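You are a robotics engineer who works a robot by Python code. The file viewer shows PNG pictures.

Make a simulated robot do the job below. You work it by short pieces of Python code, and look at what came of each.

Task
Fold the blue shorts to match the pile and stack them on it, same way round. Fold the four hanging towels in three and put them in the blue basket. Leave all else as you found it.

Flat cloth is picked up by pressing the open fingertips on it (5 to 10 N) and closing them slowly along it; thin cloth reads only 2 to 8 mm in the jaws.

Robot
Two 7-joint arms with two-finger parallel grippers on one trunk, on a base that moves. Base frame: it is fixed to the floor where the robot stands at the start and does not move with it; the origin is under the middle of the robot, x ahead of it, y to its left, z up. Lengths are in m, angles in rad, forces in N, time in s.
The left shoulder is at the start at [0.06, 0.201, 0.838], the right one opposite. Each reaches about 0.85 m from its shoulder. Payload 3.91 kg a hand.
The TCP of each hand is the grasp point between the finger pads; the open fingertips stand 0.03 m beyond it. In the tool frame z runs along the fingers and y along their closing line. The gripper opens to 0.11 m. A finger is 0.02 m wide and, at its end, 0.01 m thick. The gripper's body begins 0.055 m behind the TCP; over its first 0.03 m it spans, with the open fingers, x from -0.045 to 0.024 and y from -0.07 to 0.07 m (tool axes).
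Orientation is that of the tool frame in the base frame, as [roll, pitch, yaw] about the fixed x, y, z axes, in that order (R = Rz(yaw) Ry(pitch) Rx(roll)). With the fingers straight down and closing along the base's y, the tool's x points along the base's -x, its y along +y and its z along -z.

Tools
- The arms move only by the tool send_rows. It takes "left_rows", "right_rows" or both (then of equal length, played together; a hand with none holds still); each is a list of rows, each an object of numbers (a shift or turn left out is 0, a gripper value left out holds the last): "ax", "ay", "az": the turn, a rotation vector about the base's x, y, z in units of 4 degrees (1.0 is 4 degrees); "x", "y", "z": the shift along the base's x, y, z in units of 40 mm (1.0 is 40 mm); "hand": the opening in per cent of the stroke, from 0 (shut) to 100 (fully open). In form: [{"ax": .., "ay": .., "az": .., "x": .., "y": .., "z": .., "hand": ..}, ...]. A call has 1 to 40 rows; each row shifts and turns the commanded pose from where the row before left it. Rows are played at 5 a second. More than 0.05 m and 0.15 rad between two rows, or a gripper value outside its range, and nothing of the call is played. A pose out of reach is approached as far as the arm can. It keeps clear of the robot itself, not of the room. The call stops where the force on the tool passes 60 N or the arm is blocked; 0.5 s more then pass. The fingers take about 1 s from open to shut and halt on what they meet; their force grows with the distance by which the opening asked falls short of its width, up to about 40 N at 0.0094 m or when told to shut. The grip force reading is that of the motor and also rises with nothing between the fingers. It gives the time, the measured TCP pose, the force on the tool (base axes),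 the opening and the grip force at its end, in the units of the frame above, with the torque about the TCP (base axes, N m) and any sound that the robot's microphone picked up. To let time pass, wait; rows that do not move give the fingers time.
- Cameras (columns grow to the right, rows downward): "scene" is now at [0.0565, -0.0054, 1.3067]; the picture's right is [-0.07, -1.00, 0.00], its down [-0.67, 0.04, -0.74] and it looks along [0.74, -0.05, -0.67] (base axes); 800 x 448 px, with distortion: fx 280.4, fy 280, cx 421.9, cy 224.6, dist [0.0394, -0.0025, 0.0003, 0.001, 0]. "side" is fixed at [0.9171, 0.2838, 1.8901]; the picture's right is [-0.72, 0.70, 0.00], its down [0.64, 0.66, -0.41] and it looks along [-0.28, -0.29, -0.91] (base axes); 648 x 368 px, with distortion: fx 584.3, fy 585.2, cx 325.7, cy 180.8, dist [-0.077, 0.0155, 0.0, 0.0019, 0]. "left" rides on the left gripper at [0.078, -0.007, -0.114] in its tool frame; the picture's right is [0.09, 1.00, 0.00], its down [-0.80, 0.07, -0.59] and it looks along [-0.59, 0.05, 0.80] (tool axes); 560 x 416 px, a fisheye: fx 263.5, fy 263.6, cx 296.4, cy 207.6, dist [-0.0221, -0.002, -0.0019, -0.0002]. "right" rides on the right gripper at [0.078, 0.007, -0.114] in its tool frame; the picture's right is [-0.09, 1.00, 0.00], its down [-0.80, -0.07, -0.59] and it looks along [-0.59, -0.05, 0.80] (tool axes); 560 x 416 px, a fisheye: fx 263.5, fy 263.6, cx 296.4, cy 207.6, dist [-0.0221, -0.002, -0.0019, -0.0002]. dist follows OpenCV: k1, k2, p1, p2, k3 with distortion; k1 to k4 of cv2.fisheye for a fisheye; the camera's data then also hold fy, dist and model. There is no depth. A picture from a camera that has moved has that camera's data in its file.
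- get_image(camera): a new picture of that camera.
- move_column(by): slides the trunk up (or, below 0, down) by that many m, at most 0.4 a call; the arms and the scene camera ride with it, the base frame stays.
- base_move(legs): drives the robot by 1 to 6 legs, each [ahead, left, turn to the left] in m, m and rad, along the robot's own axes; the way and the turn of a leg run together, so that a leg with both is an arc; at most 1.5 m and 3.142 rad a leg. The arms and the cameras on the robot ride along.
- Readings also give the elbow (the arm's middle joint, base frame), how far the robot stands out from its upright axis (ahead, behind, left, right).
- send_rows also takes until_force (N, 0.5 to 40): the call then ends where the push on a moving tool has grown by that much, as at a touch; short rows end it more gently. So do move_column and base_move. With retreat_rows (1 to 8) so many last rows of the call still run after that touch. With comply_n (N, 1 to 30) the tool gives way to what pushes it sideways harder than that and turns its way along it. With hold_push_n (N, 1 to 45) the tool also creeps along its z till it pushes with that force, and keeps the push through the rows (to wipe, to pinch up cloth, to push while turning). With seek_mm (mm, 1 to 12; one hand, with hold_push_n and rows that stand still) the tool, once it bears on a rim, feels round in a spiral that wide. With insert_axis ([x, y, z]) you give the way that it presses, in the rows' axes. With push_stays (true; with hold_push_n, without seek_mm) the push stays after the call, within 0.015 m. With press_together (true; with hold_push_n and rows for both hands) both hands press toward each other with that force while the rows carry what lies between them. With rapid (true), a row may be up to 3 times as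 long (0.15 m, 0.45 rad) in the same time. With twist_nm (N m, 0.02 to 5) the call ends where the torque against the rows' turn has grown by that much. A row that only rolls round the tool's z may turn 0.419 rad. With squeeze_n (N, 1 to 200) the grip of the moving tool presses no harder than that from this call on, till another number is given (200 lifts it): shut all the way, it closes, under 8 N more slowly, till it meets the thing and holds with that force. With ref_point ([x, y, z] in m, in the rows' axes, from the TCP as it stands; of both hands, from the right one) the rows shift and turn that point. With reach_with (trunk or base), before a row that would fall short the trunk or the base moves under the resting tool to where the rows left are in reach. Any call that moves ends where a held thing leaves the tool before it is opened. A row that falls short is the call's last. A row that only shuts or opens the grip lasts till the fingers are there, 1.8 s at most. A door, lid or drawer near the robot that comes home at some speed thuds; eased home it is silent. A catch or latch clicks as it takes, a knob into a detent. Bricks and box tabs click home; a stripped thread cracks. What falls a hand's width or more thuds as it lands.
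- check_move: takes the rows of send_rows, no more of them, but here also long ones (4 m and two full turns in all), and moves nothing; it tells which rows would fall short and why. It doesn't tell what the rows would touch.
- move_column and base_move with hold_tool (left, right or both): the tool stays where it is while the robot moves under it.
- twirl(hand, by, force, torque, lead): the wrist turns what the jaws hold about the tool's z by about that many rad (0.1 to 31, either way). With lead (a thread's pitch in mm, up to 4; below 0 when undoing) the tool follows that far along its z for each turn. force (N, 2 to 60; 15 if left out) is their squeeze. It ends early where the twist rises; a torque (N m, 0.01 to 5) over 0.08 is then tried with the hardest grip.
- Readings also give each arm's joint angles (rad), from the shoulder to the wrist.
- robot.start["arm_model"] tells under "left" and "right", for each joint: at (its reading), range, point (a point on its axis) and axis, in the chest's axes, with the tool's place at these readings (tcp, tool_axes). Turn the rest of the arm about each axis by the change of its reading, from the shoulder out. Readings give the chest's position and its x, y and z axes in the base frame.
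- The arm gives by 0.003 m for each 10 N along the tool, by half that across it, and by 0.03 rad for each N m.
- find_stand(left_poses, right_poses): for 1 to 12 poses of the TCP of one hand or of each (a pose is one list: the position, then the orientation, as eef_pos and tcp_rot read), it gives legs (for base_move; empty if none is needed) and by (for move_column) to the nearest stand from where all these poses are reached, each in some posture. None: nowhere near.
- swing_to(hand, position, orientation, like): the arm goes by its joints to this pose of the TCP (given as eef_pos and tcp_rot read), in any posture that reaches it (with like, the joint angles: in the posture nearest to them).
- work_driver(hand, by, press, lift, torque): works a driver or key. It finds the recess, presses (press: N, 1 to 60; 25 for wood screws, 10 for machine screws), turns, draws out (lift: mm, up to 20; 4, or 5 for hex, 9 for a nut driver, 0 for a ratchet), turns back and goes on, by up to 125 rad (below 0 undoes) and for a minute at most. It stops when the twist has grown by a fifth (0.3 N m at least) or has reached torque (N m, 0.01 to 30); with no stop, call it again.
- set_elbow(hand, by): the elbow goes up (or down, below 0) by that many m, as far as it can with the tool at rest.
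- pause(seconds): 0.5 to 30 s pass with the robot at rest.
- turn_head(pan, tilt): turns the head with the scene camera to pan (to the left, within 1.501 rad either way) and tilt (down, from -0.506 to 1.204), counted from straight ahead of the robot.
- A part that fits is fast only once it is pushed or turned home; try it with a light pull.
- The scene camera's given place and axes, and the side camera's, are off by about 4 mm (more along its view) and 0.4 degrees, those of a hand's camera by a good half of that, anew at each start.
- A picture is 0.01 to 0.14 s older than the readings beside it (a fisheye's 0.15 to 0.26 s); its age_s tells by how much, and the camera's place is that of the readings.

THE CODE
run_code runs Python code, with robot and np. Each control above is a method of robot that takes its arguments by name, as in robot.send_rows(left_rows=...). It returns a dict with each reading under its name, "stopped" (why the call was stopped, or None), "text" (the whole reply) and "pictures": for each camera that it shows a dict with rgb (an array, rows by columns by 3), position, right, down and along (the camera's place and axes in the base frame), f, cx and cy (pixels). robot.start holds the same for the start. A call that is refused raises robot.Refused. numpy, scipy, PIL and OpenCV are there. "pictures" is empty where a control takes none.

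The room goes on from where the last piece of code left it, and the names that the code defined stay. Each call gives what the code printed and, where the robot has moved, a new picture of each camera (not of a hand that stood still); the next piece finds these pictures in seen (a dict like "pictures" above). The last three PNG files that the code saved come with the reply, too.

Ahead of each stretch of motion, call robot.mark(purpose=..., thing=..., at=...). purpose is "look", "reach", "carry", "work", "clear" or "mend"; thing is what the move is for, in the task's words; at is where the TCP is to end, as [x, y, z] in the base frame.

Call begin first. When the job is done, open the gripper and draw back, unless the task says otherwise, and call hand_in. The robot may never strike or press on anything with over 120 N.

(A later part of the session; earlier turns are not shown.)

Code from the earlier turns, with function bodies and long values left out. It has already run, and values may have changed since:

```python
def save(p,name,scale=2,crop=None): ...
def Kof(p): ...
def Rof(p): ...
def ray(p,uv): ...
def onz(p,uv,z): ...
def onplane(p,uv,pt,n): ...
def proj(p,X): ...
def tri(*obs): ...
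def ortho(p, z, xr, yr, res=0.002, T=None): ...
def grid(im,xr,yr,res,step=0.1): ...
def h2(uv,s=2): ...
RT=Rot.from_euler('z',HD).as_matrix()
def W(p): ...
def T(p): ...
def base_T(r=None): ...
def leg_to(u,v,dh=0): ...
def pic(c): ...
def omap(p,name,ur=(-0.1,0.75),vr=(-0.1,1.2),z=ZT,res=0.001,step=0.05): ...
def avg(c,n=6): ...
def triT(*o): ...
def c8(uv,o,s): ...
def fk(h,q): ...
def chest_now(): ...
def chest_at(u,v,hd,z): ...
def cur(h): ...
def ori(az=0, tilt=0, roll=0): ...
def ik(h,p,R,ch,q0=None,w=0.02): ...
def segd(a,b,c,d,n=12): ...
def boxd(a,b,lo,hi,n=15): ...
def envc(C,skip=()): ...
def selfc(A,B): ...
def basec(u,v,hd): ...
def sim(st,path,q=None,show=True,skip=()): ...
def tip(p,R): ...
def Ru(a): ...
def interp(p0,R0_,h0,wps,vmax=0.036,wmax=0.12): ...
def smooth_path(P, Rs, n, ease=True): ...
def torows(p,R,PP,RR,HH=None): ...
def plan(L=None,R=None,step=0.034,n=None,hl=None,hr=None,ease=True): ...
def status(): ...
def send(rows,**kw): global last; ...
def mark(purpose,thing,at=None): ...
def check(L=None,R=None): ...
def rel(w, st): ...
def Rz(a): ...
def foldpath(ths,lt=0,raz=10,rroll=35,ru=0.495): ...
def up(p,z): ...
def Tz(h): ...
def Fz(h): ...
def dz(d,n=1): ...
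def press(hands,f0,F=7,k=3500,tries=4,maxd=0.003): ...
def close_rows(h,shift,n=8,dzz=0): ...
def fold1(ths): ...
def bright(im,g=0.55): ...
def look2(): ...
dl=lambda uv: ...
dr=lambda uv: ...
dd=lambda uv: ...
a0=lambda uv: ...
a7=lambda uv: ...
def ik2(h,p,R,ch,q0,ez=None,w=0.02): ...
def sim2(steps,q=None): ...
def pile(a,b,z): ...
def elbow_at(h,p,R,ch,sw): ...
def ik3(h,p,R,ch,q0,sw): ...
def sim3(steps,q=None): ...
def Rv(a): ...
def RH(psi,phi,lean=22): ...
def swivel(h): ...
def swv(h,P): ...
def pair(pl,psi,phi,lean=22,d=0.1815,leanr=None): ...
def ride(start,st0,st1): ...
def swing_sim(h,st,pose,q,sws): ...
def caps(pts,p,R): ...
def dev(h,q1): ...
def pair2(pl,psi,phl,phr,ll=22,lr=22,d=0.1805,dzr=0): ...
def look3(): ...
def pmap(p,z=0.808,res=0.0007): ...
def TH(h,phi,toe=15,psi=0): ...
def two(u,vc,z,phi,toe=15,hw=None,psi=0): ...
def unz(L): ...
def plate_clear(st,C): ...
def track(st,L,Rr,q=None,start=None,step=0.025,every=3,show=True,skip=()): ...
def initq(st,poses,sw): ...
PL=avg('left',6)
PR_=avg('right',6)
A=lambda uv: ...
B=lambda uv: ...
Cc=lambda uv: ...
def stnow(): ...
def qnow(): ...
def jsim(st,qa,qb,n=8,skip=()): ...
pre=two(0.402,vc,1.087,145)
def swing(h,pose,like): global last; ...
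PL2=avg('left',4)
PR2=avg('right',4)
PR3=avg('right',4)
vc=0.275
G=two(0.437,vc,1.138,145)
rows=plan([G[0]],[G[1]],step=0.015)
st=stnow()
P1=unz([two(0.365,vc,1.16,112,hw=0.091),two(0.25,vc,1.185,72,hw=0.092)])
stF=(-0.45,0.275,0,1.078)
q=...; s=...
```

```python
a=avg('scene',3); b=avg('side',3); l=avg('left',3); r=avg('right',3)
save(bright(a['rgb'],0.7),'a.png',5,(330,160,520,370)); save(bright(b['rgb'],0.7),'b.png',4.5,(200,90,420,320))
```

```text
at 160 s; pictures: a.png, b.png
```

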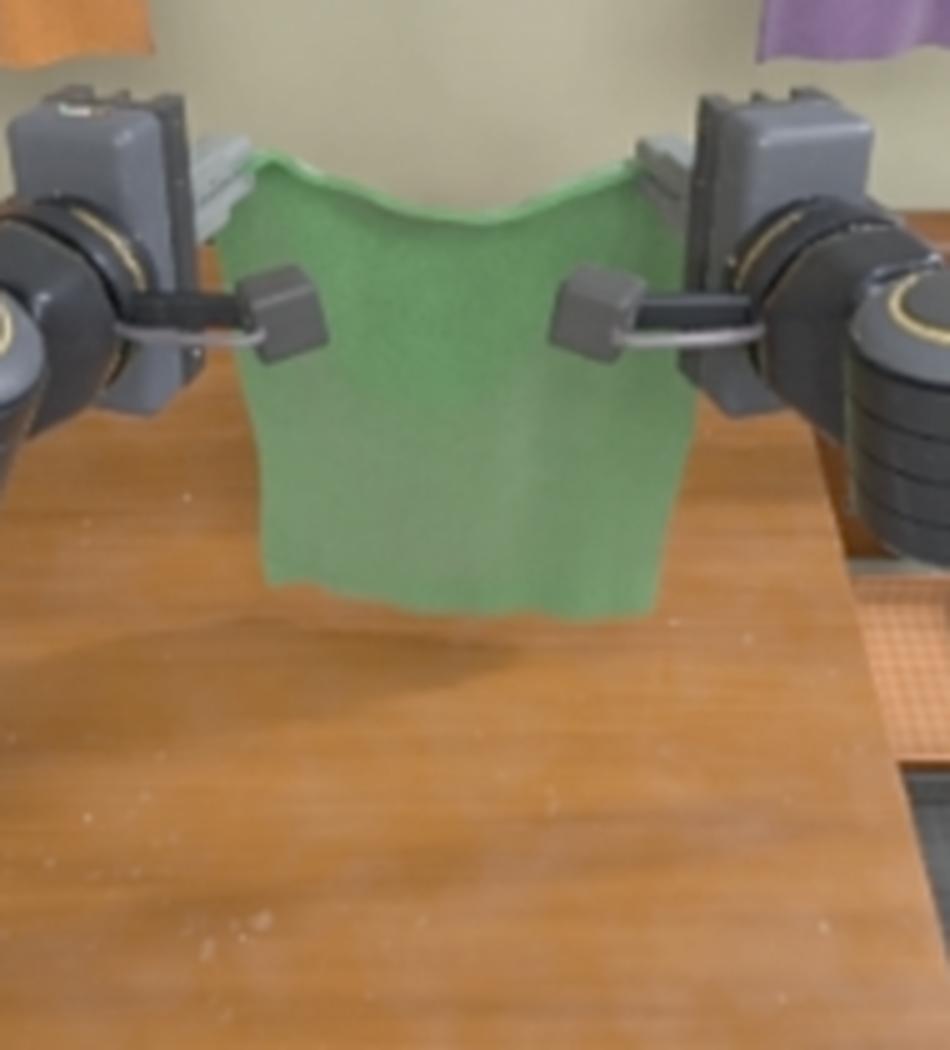

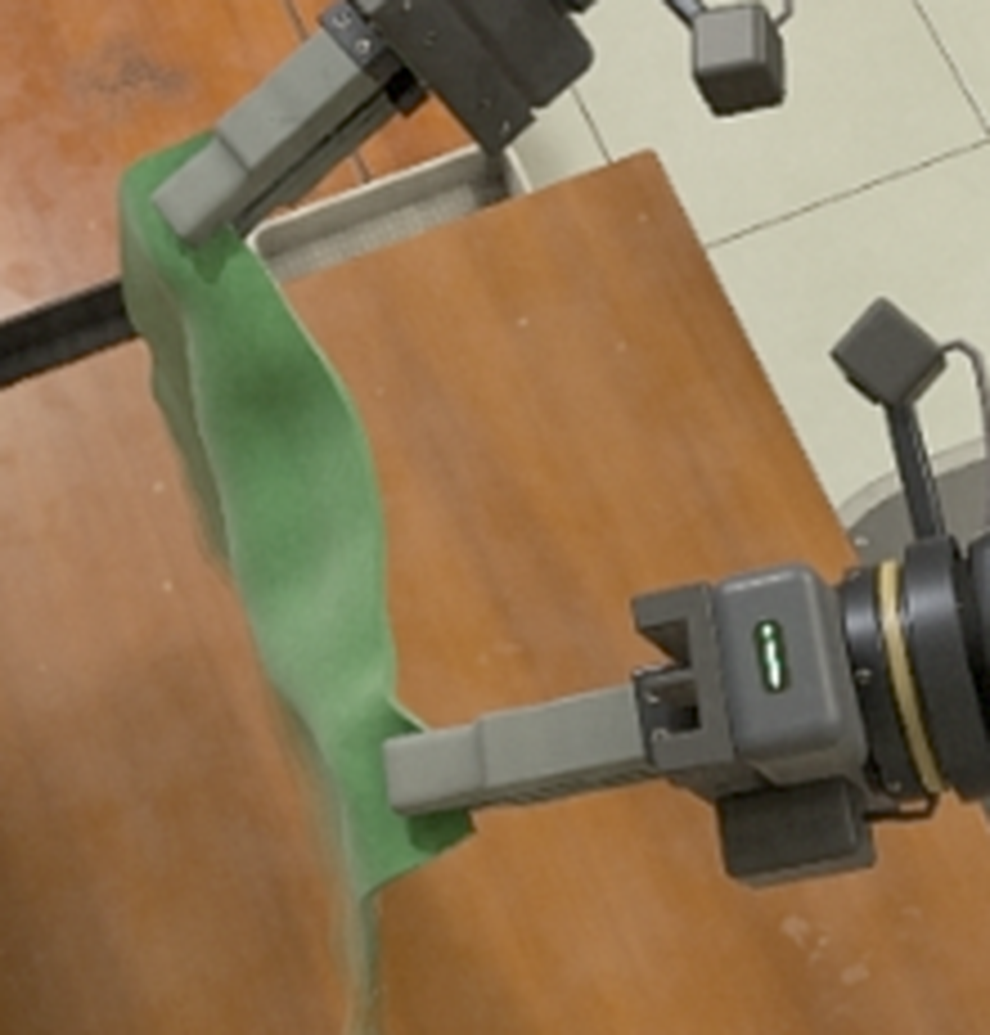

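```python
mark('carry','green towel',[-0.015,0.372,1.14])
last=robot.base_move(legs=[leg_to(-0.45,0.275,0)]); status()
st=stnow(); HW=0.0965
P2=unz([two(0.025,vc,1.18,38),two(-0.02,vc,1.15,16),two(-0.012,vc,1.117,12)])
q,s=track(st,*P2,every=4); check(*P2)
if track.ok: send(plan(*P2,step=0.028)); status()
```

```text
t=161.7 stopped=None base=[-0.445  0.271  0.229] chestz=1.078
 left tip=[0.0992 0.3836 1.1849] dir=[ 0.92 -0.25 -0.29] F=[ 3.   0.4 -2.6] open=0.0029 grip=39.6 q=[ 0.6   0.17  1.01  2.1   0.84 -0.4   0.44] elbow=[-0.34  0.62  1.38] env=(0.091, 'sh', 'whitecloths')
 right tip=[0.1007 0.1993 1.1855] dir=[ 0.92  0.27 -0.3 ] F=[ 0.1  2.2 -2.6] open=0.0029 grip=34.2 q=[ 0.68  0.38  1.3   2.08  1.   -0.64  0.17] elbow=[-0.29 -0.11  1.35] env=(0.316, 'fing', 'towels')
 self=(0.055, 'cam', 'cam') []
l e0.000 q[ 0.6  0.   1.   2.   2.  -0.3 -0.5] sw27 elz1.39 (0.095, 'sh', 'whitecloths') | r e0.000 q[ 0.8  0.3  1.5  2.   1.7 -0.6 -0.3] sw42 elz1.36 (0.344, 'fing', 'towels') | (0.059, 'cam', 'cam')
l e0.000 q[ 0.6  0.   1.1  1.9  2.6 -0.6 -1. ] sw27 elz1.40 (0.095, 'sh', 'whitecloths') | r e0.000 q[ 0.9  0.4  1.7  1.9  2.1 -0.9 -0.6] sw53 elz1.34 (0.373, 'sh', 'whitecloths') | (0.063, 'cam', 'cam')
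l e0.000 q[ 0.6  0.1  1.1  1.8  2.7 -1.  -1. ] sw32 elz1.39 (0.095, 'sh', 'whitecloths') | r e0.000 q[ 0.8  0.4  1.7  1.8  2.3 -1.2 -0.7] sw58 elz1.33 (0.373, 'sh', 'whitecloths') | (0.063, 'cam', 'cam')
l e0.000 q[ 0.5  0.3  1.1  1.7  2.7 -1.2 -0.9] sw42 elz1.37 (0.095, 'sh', 'whitecloths') | r e0.000 q[ 0.7  0.6  1.5  1.7  2.4 -1.3 -0.7] sw63 elz1.31 (0.373, 'sh', 'whitecloths') | (0.063, 'cam', 'cam')
   WORST env (0.095, 'sh', 'whitecloths', 'left') self (0.056, 'cam', 'cam') plate 0.301 err 0.000 joint margin 0.11
every row is in reach
t=165.4 stopped=None base=[-0.445  0.271  0.229] chestz=1.078
 left tip=[-0.0116  0.3718  1.1167] dir=[ 0.2  -0.26 -0.94] F=[ 0.1  1.2 -0.9] open=0.0029 grip=39.8 q=[ 0.42  0.27  0.96  1.74  2.71 -1.14 -0.96] elbow=[-0.31  0.62  1.37] env=(0.092, 'sh', 'whitecloths')
 right tip=[-0.0124  0.1789  1.1166] dir=[ 0.2   0.26 -0.94] F=[ 0.4  0.4 -1.1] open=0.0029 grip=33.1 q=[ 0.66  0.46  1.38  1.74  2.46 -1.26 -0.76] elbow=[-0.27 -0.12  1.33] env=(0.369, 'sh', 'whitecloths')
 self=(0.064, 'cam', 'cam') ["left joints allow a turn about the tool's z of: [2.618, -4.014]", "right joints allow a turn about the tool's z of: [4.014, -2.618]"]
at 165 s; pictures: scene, right, left, side
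```

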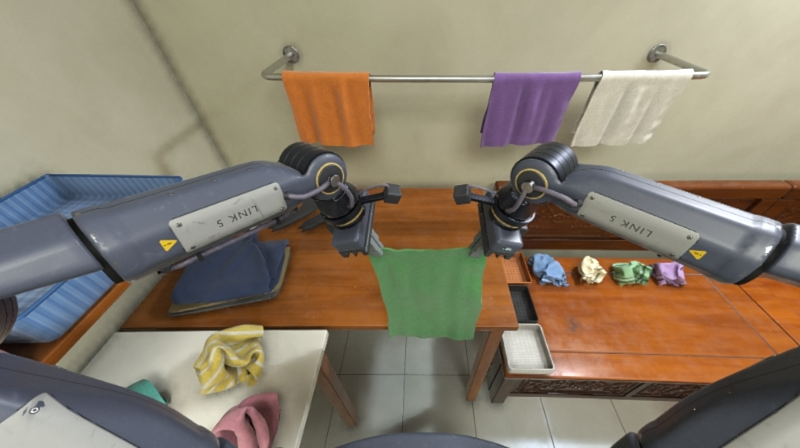

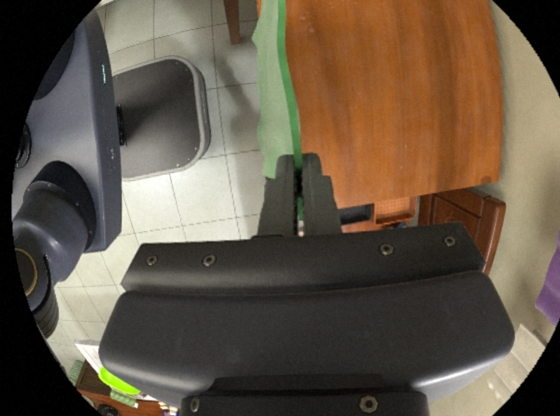

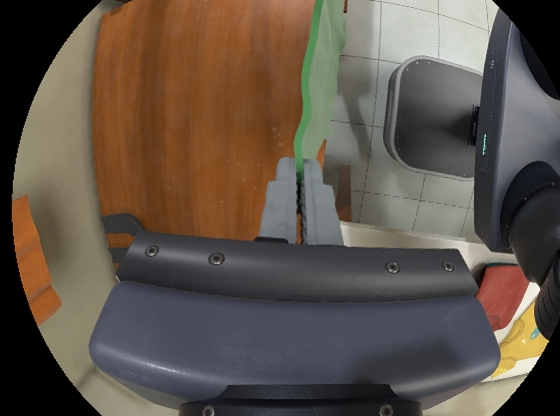

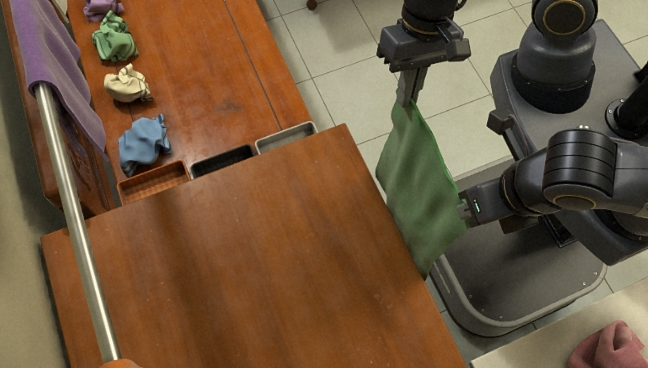

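```python
a=avg('scene',3); l=avg('left',3); r=avg('right',3)
save(bright(a['rgb'],0.7),'a.png',7,(360,235,510,355)); save(bright(l['rgb'],0.7),'b.png',5,(250,0,400,200)); save(bright(r['rgb'],0.7),'c.png',5,(210,0,360,200))
```

```text
at 168 s; pictures: a.png, b.png, c.png
```

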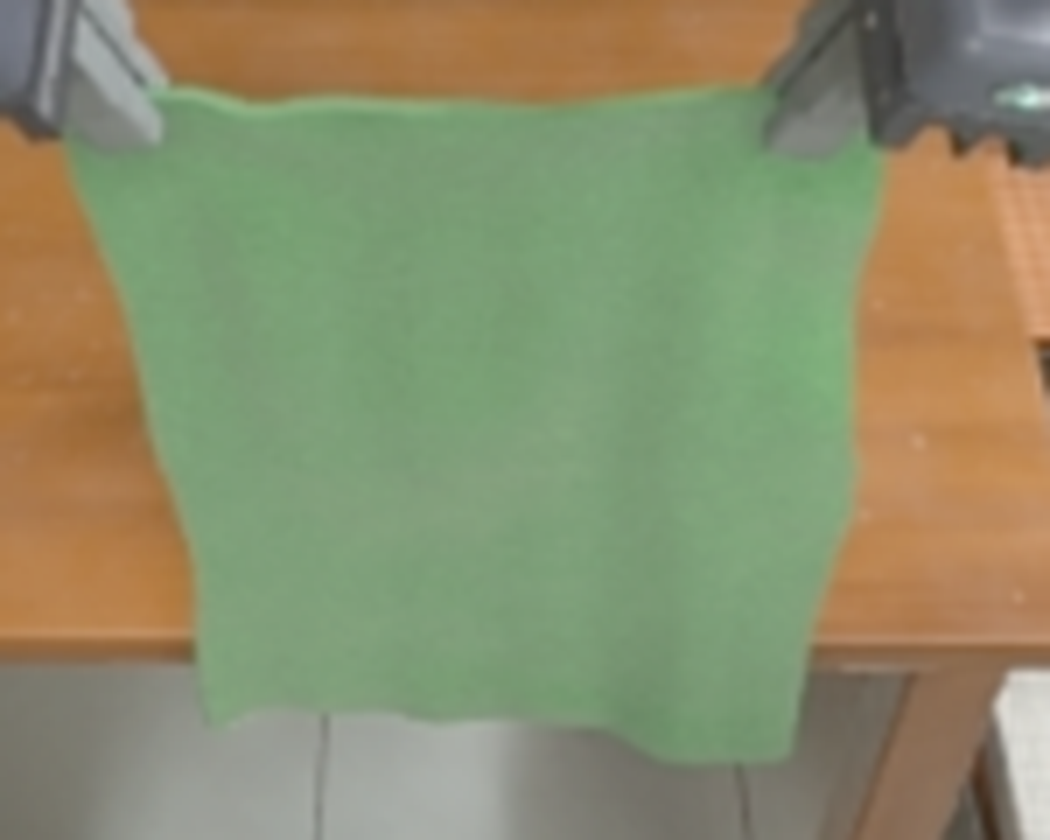

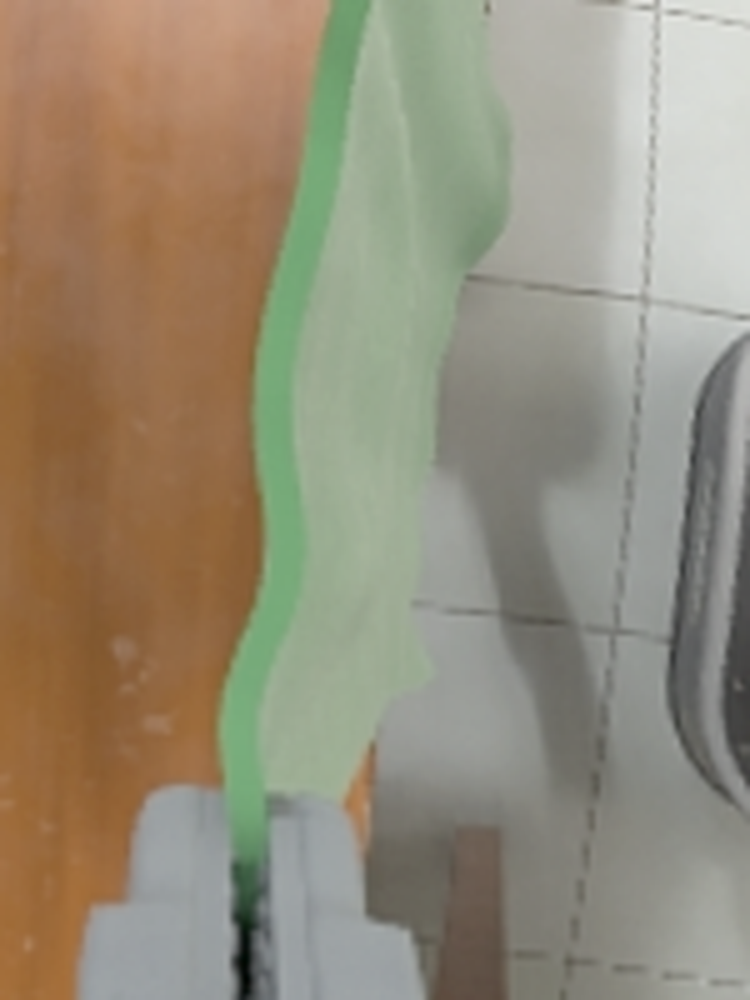

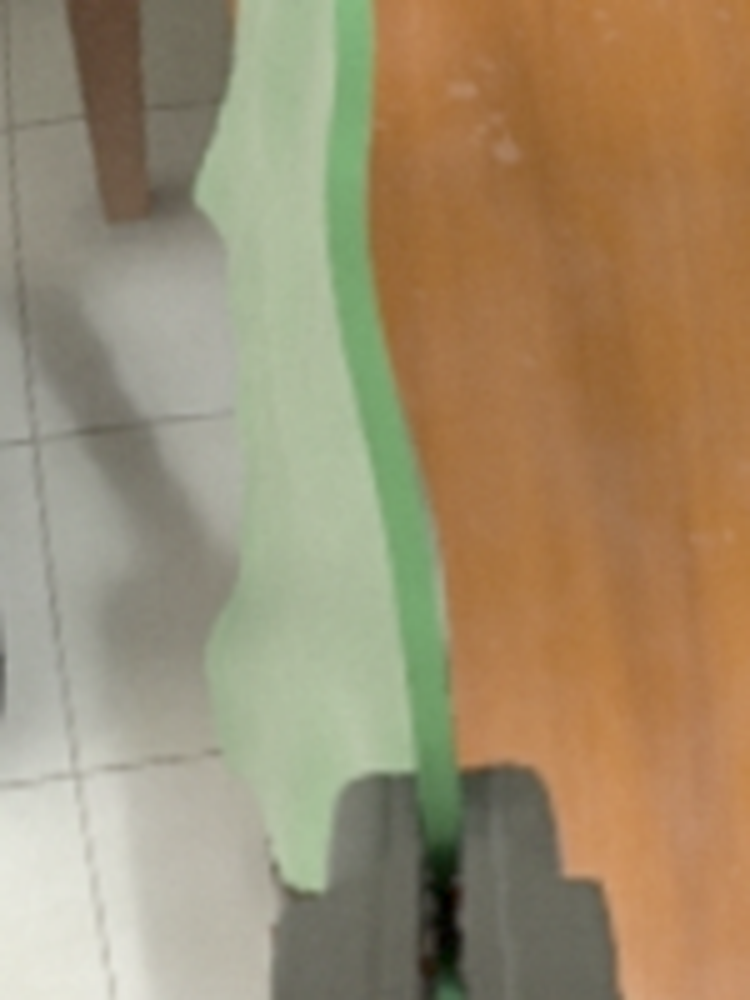

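```python
print(triT((a,c8((212,728),(360,235),7)),(l,c8((435,680),(250,0),5)),(r,c8((195,197),(210,0),5))))
for uv in [(212,728),(300,712),(500,720),(680,760),(792,756),(66,145),(885,160)]:
    print(uv,T(onplane(a,c8(uv,(360,235),7),W([-0.012,0,0]),RT@[1,0,0])))
print('edge',T(onz(a,c8((150,640),(360,235),7),0.7795)),T(onz(a,c8((900,648),(360,235),7),0.7795)))
```

```text
(array([-0.0219,  0.3731,  0.7488]), [0.0031, 0.0031, 0.0007])
(212, 728) [-0.012   0.3725  0.7277]
(300, 712) [-0.012   0.3346  0.7425]
(500, 720) [-0.012   0.2508  0.7363]
(680, 760) [-0.012   0.1723  0.7004]
(792, 756) [-0.012   0.1247  0.7055]
(66, 145) [-0.012   0.3867  1.1035]
(885, 160) [-0.012   0.1446  1.0984]
edge [0.0004 0.3951 0.7795] [-0.0007  0.0882  0.7795]
at 168 s; pictures: none, as the robot has not moved
```

```python
P3=unz([two(0.03,vc,1.09,12),two(0.13,vc,0.99,12),two(0.235,vc,0.89,17)])
q,s=track(st,*P3,every=5); check(*P3)
mark('work','green towel',P3[0][-1][0])
if track.ok: send(plan(*P3,step=0.024)); status()
a=pic('scene'); d=pic('side')
omap(a,'a.png',(-0.1,0.4),(0.05,0.5),z=0.783,res=0.0006); omap(d,'b.png',(-0.1,0.4),(0.05,0.5),z=0.783,res=0.0006)
```

```text
l e0.000 q[ 0.3  0.6  0.8  1.6  2.5 -1.1 -1. ] sw47 elz1.33 (0.095, 'sh', 'whitecloths') | r e0.000 q[ 0.5  0.7  1.1  1.6  2.2 -1.2 -0.8] sw62 elz1.28 (0.292, 'body', 'towels') | (0.063, 'cam', 'cam')
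l e0.000 q[ 0.3  0.9  0.7  1.4  2.4 -1.  -1. ] sw50 elz1.27 (0.095, 'sh', 'whitecloths') | r e0.000 q[ 0.4  1.   1.   1.4  2.1 -1.1 -0.9] sw65 elz1.22 (0.218, 'body', 'towels') | (0.063, 'cam', 'cam')
l e0.000 q[ 0.2  1.1  0.6  1.1  2.3 -0.9 -1.1] sw53 elz1.19 (0.095, 'sh', 'whitecloths') | r e0.000 q[ 0.3  1.2  0.9  1.1  2.  -1.  -1. ] sw68 elz1.16 (0.173, 'body', 'towels') | (0.063, 'cam', 'cam')
   WORST env (0.095, 'sh', 'whitecloths', 'left') self (0.063, 'cam', 'cam') plate 0.279 err 0.000 joint margin 0.21
every row is in reach
t=172.8 stopped=None base=[-0.445  0.271  0.229] chestz=1.078
 left tip=[0.2338 0.371  0.891 ] dir=[ 0.28 -0.26 -0.93] F=[-0.2  1.2 -1. ] open=0.0029 grip=39.7 q=[ 0.21  1.13  0.67  1.08  2.24 -0.92 -1.11] elbow=[-0.09  0.59  1.19] env=(0.091, 'sh', 'whitecloths')
 right tip=[0.2354 0.1778 0.8899] dir=[ 0.28  0.25 -0.92] F=[-0.3  1.1 -0.8] open=0.0029 grip=33.4 q=[ 0.31  1.2   0.91  1.09  1.99 -1.02 -1.02] elbow=[-0.09 -0.06  1.16] env=(0.173, 'body', 'towels')
 self=(0.062, 'cam', 'cam') ["left joints allow a turn about the tool's z of: [1.92, -4.363]", "right joints allow a turn about the tool's z of: [4.363, -1.92]"]
at 173 s; pictures: scene, right, left, side, a.png, b.png
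```

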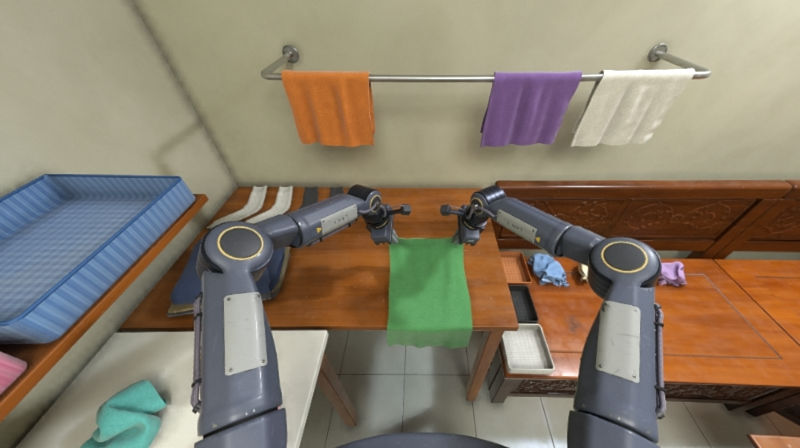

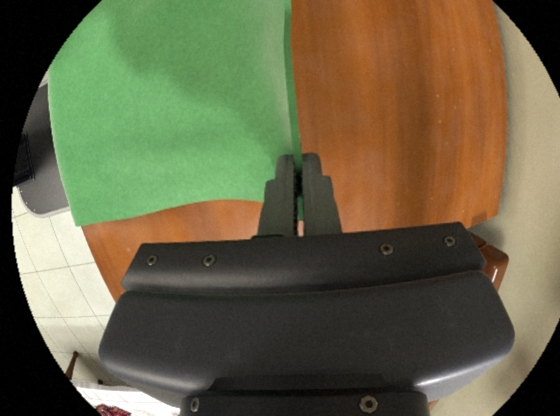

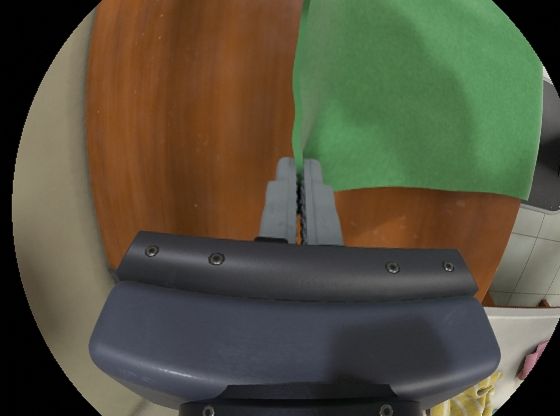

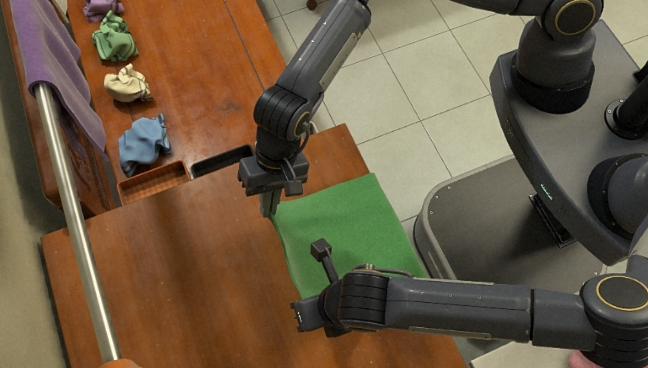

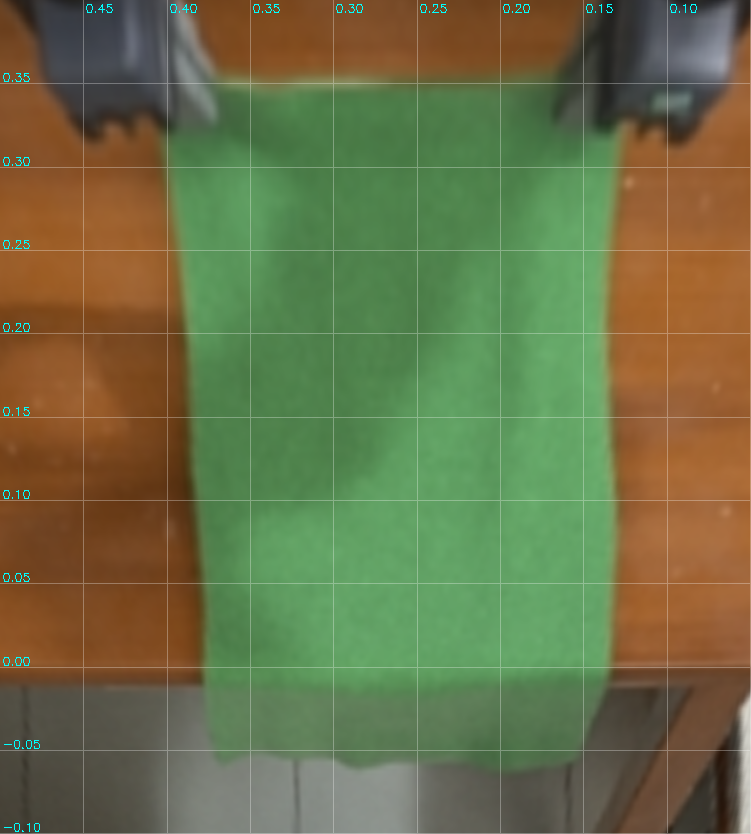

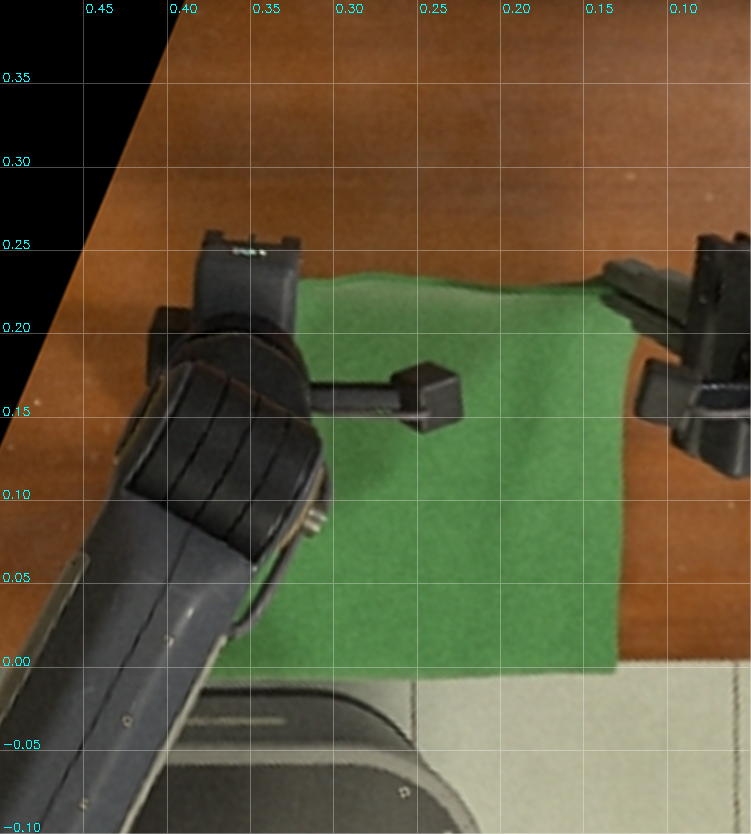

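```python
P3=unz([two(0.293,vc,0.885,22)])
q,s=track(st,*P3,every=5); check(*P3)
mark('work','green towel',P3[0][-1][0])
if track.ok: send(plan(*P3,step=0.02)); status()
a=pic('scene'); d=pic('side')
omap(a,'a.png',(-0.1,0.4),(0.05,0.5),z=0.783,res=0.0006); omap(d,'b.png',(-0.1,0.4),(0.05,0.5),z=0.783,res=0.0006)
print(T(a['position']),T(d['position']))
```

```text
l e0.000 q[ 0.2  1.3  0.7  0.8  2.2 -0.9 -1.2] sw57 elz1.16 (0.095, 'sh', 'whitecloths') | r e0.000 q[ 0.2  1.3  0.9  0.8  2.  -1.  -1.2] sw70 elz1.13 (0.137, 'body', 'towels') | (0.063, 'cam', 'cam')
   WORST env (0.095, 'sh', 'whitecloths', 'left') self (0.063, 'cam', 'cam') plate 0.27 err 0.000 joint margin 0.62
every row is in reach
t=174.9 stopped=None base=[-0.445  0.271  0.229] chestz=1.078
 left tip=[0.2929 0.3719 0.8848] dir=[ 0.37 -0.26 -0.89] F=[ 0.   1.3 -1. ] open=0.0029 grip=40.0 q=[ 0.17  1.25  0.69  0.84  2.21 -0.91 -1.22] elbow=[-0.07  0.56  1.16] env=(0.091, 'sh', 'whitecloths')
 right tip=[0.293  0.179  0.8857] dir=[ 0.37  0.26 -0.89] F=[ 0.   1.  -1.1] open=0.0029 grip=33.1 q=[ 0.24  1.31  0.92  0.84  1.96 -1.   -1.16] elbow=[-0.07 -0.03  1.13] env=(0.136, 'body', 'towels')
 self=(0.063, 'cam', 'cam') ["left joints allow a turn about the tool's z of: [1.745, -4.363]", "right joints allow a turn about the tool's z of: [4.363, -1.745]"]
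[-0.3895  0.2752  1.5459] [0.2844 0.5648 1.8901]
at 175 s; pictures: scene, right, left, side, a.png, b.png
```

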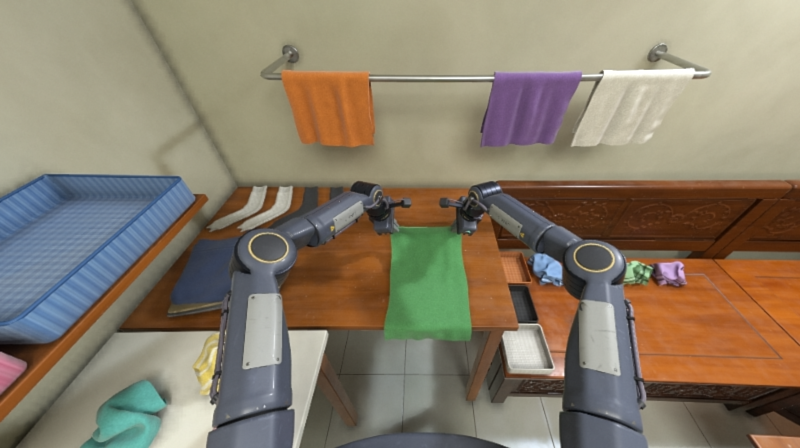

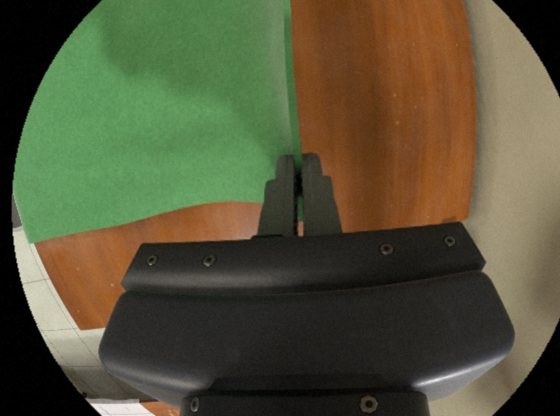

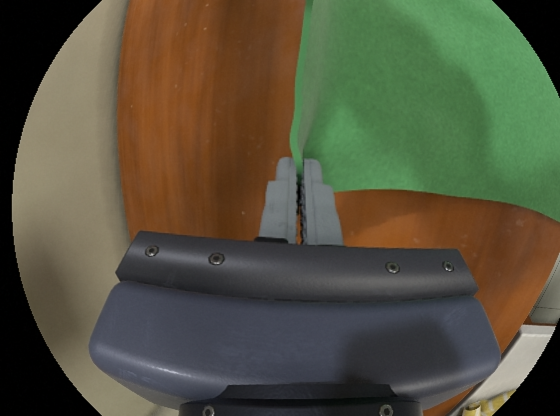

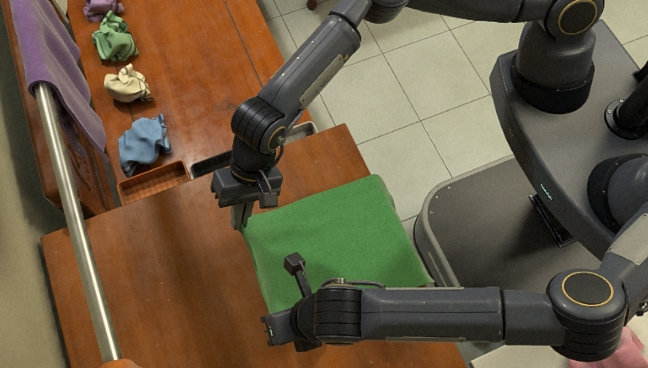

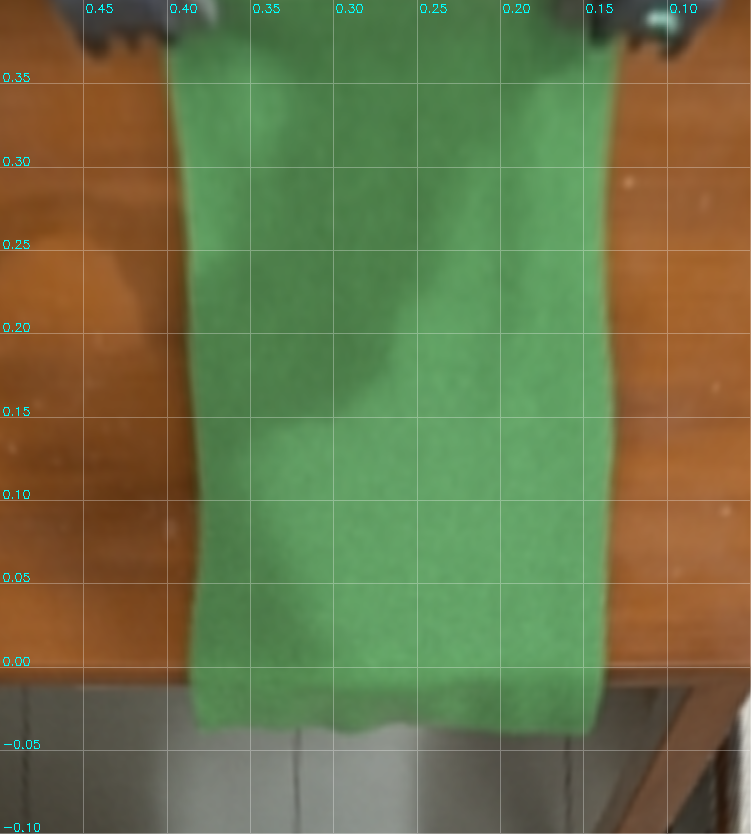

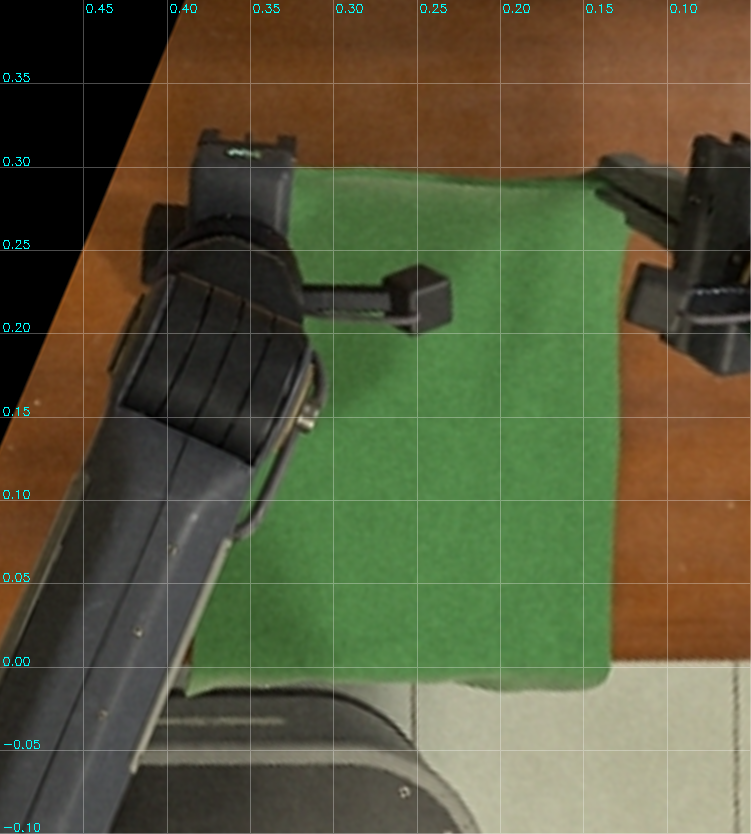

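```python
vc=0.274
F1=unz([two(0.23,vc,0.885,30),two(0.165,vc,0.85,42),two(0.12,vc,0.803,50)])
for toe,ph in ((30,70),(35,75)):
    print('---',toe,ph)
    q,s=track(st,*F1,show=False)
    H1=unz([two(0.08,vc,0.808,50),two(0.0,vc,0.83,55,toe=22),two(-0.06,vc,0.80,ph-4,toe=toe),two(-0.045,vc,0.766,ph,toe=toe),two(0.003,vc,0.766,ph,toe=toe),two(-0.02,vc,0.784,ph,toe=toe)])
    q,s=track(st,*H1,q,s,every=4)
    F2=unz([two(-0.075,vc,0.795,50,toe=toe),two(-0.135,vc,0.815,25,toe=toe),two(-0.10,vc,0.875,8,toe=toe),two(-0.01,vc,0.875,-15,toe=toe),two(0.07,vc,0.808,-38,toe=toe)])
    q,s=track(st,*F2,q,s,every=4)
    check(F1[0]+H1[0]+F2[0],F1[1]+H1[1]+F2[1])
```

```text
--- 30 70
   WORST env (0.077, 'up', 'shelf', 'left') self (0.063, 'cam', 'cam') plate 0.172 err 0.000 joint margin 0.68
l e0.000 q[ 0.7  1.3  0.7  2.1  0.2 -0.9  0.4] sw67 elz1.11 (0.064, 'up', 'shelf') | r e0.000 q[ 0.8  1.4  0.9  2.1  0.3 -1.   0.2] sw77 elz1.06 (0.325, 'cam', 'whitecloths') | (0.065, 'cam', 'cam')
l e0.000 q[ 0.9  1.3  0.7  2.4 -0.1 -1.   0.4] sw72 elz1.07 (0.018, 'up', 'shelf') | r e0.000 q[ 1.   1.4  0.8  2.4 -0.1 -1.   0.2] sw82 elz1.03 (0.348, 'cam', 'whitecloths') | (0.109, 'cam', 'cam')
l e0.000 q[ 1.2  1.6  0.5  2.3 -0.9 -0.8  0.5] sw77 elz0.97 (-0.026, 'fore', 'whitecloths') | r e0.000 q[ 1.4  1.7  0.5  2.3 -0.8 -0.7  0.3] sw90 elz0.94 (0.36, 'cam', 'whitecloths') | (0.148, 'cam', 'cam')
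l e0.000 q[ 1.2  1.5  0.5  2.2 -0.8 -0.8  0.5] sw77 elz0.98 (-0.017, 'fore', 'whitecloths') | r e0.000 q[ 1.3  1.6  0.6  2.2 -0.8 -0.7  0.3] sw89 elz0.95 (0.36, 'cam', 'whitecloths') | (0.148, 'cam', 'cam')
   WORST env (-0.033, 'fore', 'whitecloths', 'left') self (0.063, 'cam', 'cam') plate 0.002 err 0.000 joint margin 0.21
l e0.000 q[ 1.1  1.3  0.5  2.4 -0.4 -0.8  0.5] sw67 elz1.05 (0.006, 'up', 'shelf') | r e0.000 q[ 1.2  1.4  0.6  2.4 -0.3 -0.8  0.3] sw77 elz1.02 (0.363, 'cam', 'whitecloths') | (0.148, 'cam', 'cam')
l e0.000 q[ 0.9  1.1  0.6  2.6 -0.  -0.7  0.6] sw57 elz1.14 (0.018, 'up', 'shelf') | r e0.000 q[ 1.   1.2  0.7  2.6  0.1 -0.8  0.4] sw66 elz1.10 (0.372, 'cam', 'whitecloths') | (0.148, 'cam', 'cam')
l e0.000 q[ 0.6  0.6  0.5  2.5  0.5 -0.1  0.8] sw37 elz1.30 (0.095, 'sh', 'whitecloths') | r e0.000 q[ 0.6  0.7  0.6  2.5  0.8 -0.2  0.5] sw42 elz1.28 (0.373, 'sh', 'whitecloths') | (0.148, 'cam', 'cam')
l e0.000 q[ 0.   0.6 -0.   2.1  0.3  0.5  1.2] sw20 elz1.34 (0.095, 'sh', 'whitecloths') | r e0.000 q[-0.1  0.6 -0.1  2.1  0.5  0.6  1.1] sw16 elz1.35 (0.373, 'sh', 'whitecloths') | (0.148, 'cam', 'cam')
l e0.000 q[-0.   0.9 -0.1  1.5  0.3  1.1  1.5] sw16 elz1.29 (0.095, 'sh', 'whitecloths') | r e0.000 q[-0.1  0.9 -0.2  1.6  0.4  1.1  1.4] sw10 elz1.29 (0.291, 'fore', 'towels') | (0.148, 'cam', 'cam')
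l e0.000 q[ 0.   1.3 -0.1  0.8  0.3  1.6  1.7] sw14 elz1.15 (0.095, 'sh', 'whitecloths') | r e0.000 q[-0.   1.3 -0.2  0.9  0.4  1.6  1.6] sw7 elz1.15 (0.211, 'fore', 'towels') | (0.148, 'cam', 'cam')
   WORST env (-0.001, 'fore', 'whitecloths', 'left') self (0.148, 'cam', 'cam') plate 0.015 err 0.000 joint margin 0.07
left hand would fall short: row 6, 7, 10, 11 (row 6: the arm would meet the robot's body; short by 0.024 m and 0.087 rad; another posture of the arm reaches the last pose; with reach_with the robot looks for a place from which the rows are in reach)
right hand would fall short: row 6, 7, 10, 11 (row 6: the arm would meet the robot's body; short by 0.025 m and 0.087 rad; another posture of the arm reaches the last pose; with reach_with the robot looks for a place from which the rows are in reach)
--- 35 75
   WORST env (0.077, 'up', 'shelf', 'left') self (0.063, 'cam', 'cam') plate 0.172 err 0.000 joint margin 0.68
l e0.000 q[ 0.8  1.3  0.8  2.2  0.1 -0.9  0.4] sw69 elz1.10 (0.05, 'up', 'shelf') | r e0.000 q[ 0.8  1.4  0.9  2.2  0.2 -1.   0.2] sw79 elz1.06 (0.331, 'cam', 'whitecloths') | (0.076, 'cam', 'cam')
l e0.000 q[ 1.   1.4  0.6  2.4 -0.4 -0.9  0.4] sw73 elz1.05 (0.014, 'up', 'shelf') | r e0.000 q[ 1.1  1.5  0.7  2.4 -0.3 -0.9  0.2] sw83 elz1.01 (0.356, 'cam', 'whitecloths') | (0.13, 'cam', 'cam')
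l e0.000 q[ 1.3  1.6  0.5  2.2 -1.1 -0.7  0.6] sw78 elz0.96 (-0.041, 'fore', 'whitecloths') | r e0.000 q[ 1.5  1.7  0.6  2.2 -1.  -0.5  0.4] sw93 elz0.92 (0.373, 'sh', 'whitecloths') | (0.177, 'cam', 'cam')
l e0.000 q[ 1.3  1.6  0.6  2.2 -1.1 -0.7  0.6] sw78 elz0.97 (-0.037, 'fore', 'whitecloths') | r e0.000 q[ 1.4  1.7  0.7  2.2 -1.  -0.5  0.4] sw93 elz0.92 (0.373, 'sh', 'whitecloths') | (0.177, 'cam', 'cam')
   WORST env (-0.055, 'fore', 'whitecloths', 'left') self (0.063, 'cam', 'cam') plate 0.013 err 0.000 joint margin 0.23
l e0.000 q[ 1.2  1.5  0.5  2.2 -1.  -0.7  0.6] sw75 elz0.99 (-0.026, 'fore', 'whitecloths') | r e0.000 q[ 1.4  1.6  0.6  2.2 -0.9 -0.5  0.4] sw88 elz0.95 (0.373, 'sh', 'whitecloths') | (0.177, 'cam', 'cam')
l e0.000 q[ 1.1  1.3  0.5  2.4 -0.5 -0.7  0.6] sw64 elz1.06 (-0.005, 'up', 'shelf') | r e0.000 q[ 1.2  1.4  0.6  2.4 -0.4 -0.6  0.4] sw73 elz1.03 (0.373, 'sh', 'whitecloths') | (0.177, 'cam', 'cam')
l e0.000 q[ 1.   1.1  0.5  2.5 -0.2 -0.6  0.7] sw53 elz1.15 (0.016, 'up', 'shelf') | r e0.000 q[ 1.1  1.2  0.6  2.5 -0.  -0.6  0.5] sw61 elz1.12 (0.373, 'sh', 'whitecloths') | (0.177, 'cam', 'cam')
l e0.000 q[ 0.7  0.7  0.6  2.5  0.2 -0.1  1. ] sw40 elz1.28 (0.095, 'sh', 'whitecloths') | r e0.000 q[ 0.7  0.7  0.6  2.5  0.4 -0.1  0.7] sw42 elz1.27 (0.373, 'sh', 'whitecloths') | (0.177, 'cam', 'cam')
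l e0.000 q[0.3 0.6 0.3 2.1 0.2 0.5 1.3] sw30 elz1.31 (0.095, 'sh', 'whitecloths') | r e0.000 q[0.2 0.6 0.2 2.1 0.3 0.5 1.2] sw25 elz1.33 (0.373, 'sh', 'whitecloths') | (0.177, 'cam', 'cam')
l e0.000 q[0.2 0.9 0.2 1.6 0.1 1.  1.6] sw28 elz1.27 (0.095, 'sh', 'whitecloths') | r e0.000 q[0.1 0.9 0.  1.6 0.3 1.  1.5] sw22 elz1.28 (0.296, 'fore', 'towels') | (0.177, 'cam', 'cam')
l e0.000 q[0.2 1.3 0.1 0.9 0.1 1.5 1.7] sw27 elz1.14 (0.095, 'sh', 'whitecloths') | r e0.000 q[ 0.1  1.3 -0.   0.9  0.3  1.5  1.7] sw20 elz1.14 (0.221, 'fore', 'towels') | (0.177, 'cam', 'cam')
   WORST env (-0.026, 'fore', 'whitecloths', 'left') self (0.177, 'cam', 'cam') plate 0.03 err 0.000 joint margin 0.11
left hand would fall short: row 6, 7 (row 6: the arm would meet the robot's body; short by 0.022 m and 0.105 rad; another posture of the arm reaches the last pose; with reach_with the robot looks for a place from which the rows are in reach)
right hand would fall short: row 6, 7 (row 6: the arm would meet the robot's body; short by 0.024 m and 0.122 rad; another posture of the arm reaches the last pose; with reach_with the robot looks for a place from which the rows are in reach)
at 175 s; pictures: scene, side
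```

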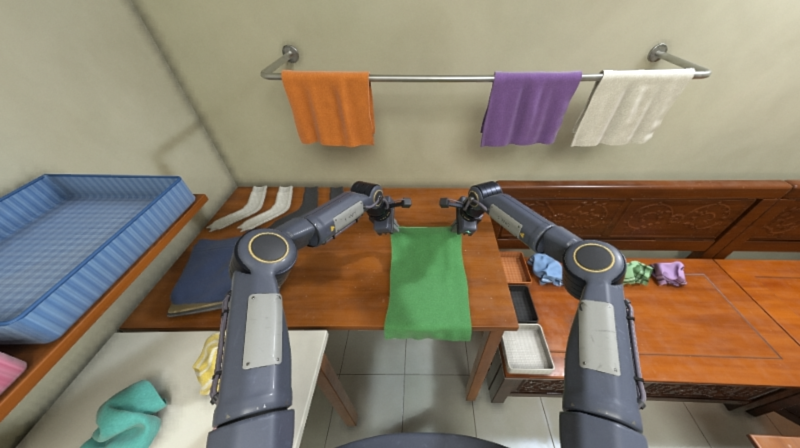

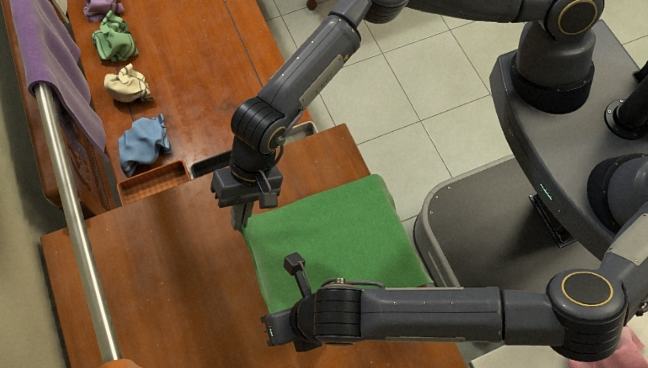

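```python
P3=unz([two(0.307,vc,0.885,24)])
mark('work','green towel',P3[0][-1][0])
send(plan(*P3,n=3)); status()
a=avg('scene',3); d=avg('side',3)
omap(a,'a.png',(-0.08,0.08),(0.1,0.45),z=0.783,res=0.0003,step=0.02); omap(d,'b.png',(-0.08,0.08),(0.1,0.45),z=0.783,res=0.0003,step=0.02)
```

```text
t=176.5 stopped=None base=[-0.445  0.271  0.229] chestz=1.078
 left tip=[0.3073 0.3699 0.8847] dir=[ 0.39 -0.26 -0.88] F=[ 0.4  1.2 -1.4] open=0.0029 grip=40.4 q=[ 0.15  1.28  0.69  0.77  2.2  -0.9  -1.25] elbow=[-0.07  0.56  1.15] env=(0.091, 'sh', 'whitecloths')
 right tip=[0.3071 0.1768 0.8848] dir=[ 0.39  0.26 -0.88] F=[ 0.1  1.2 -1.2] open=0.0029 grip=33.0 q=[ 0.23  1.33  0.92  0.79  1.96 -0.97 -1.19] elbow=[-0.07 -0.02  1.13] env=(0.129, 'body', 'towels')
 self=(0.064, 'cam', 'cam') ["left joints allow a turn about the tool's z of: [1.745, -4.363]", "right joints allow a turn about the tool's z of: [4.363, -1.745]"]
at 177 s; pictures: scene, right, left, side, a.png, b.png
```

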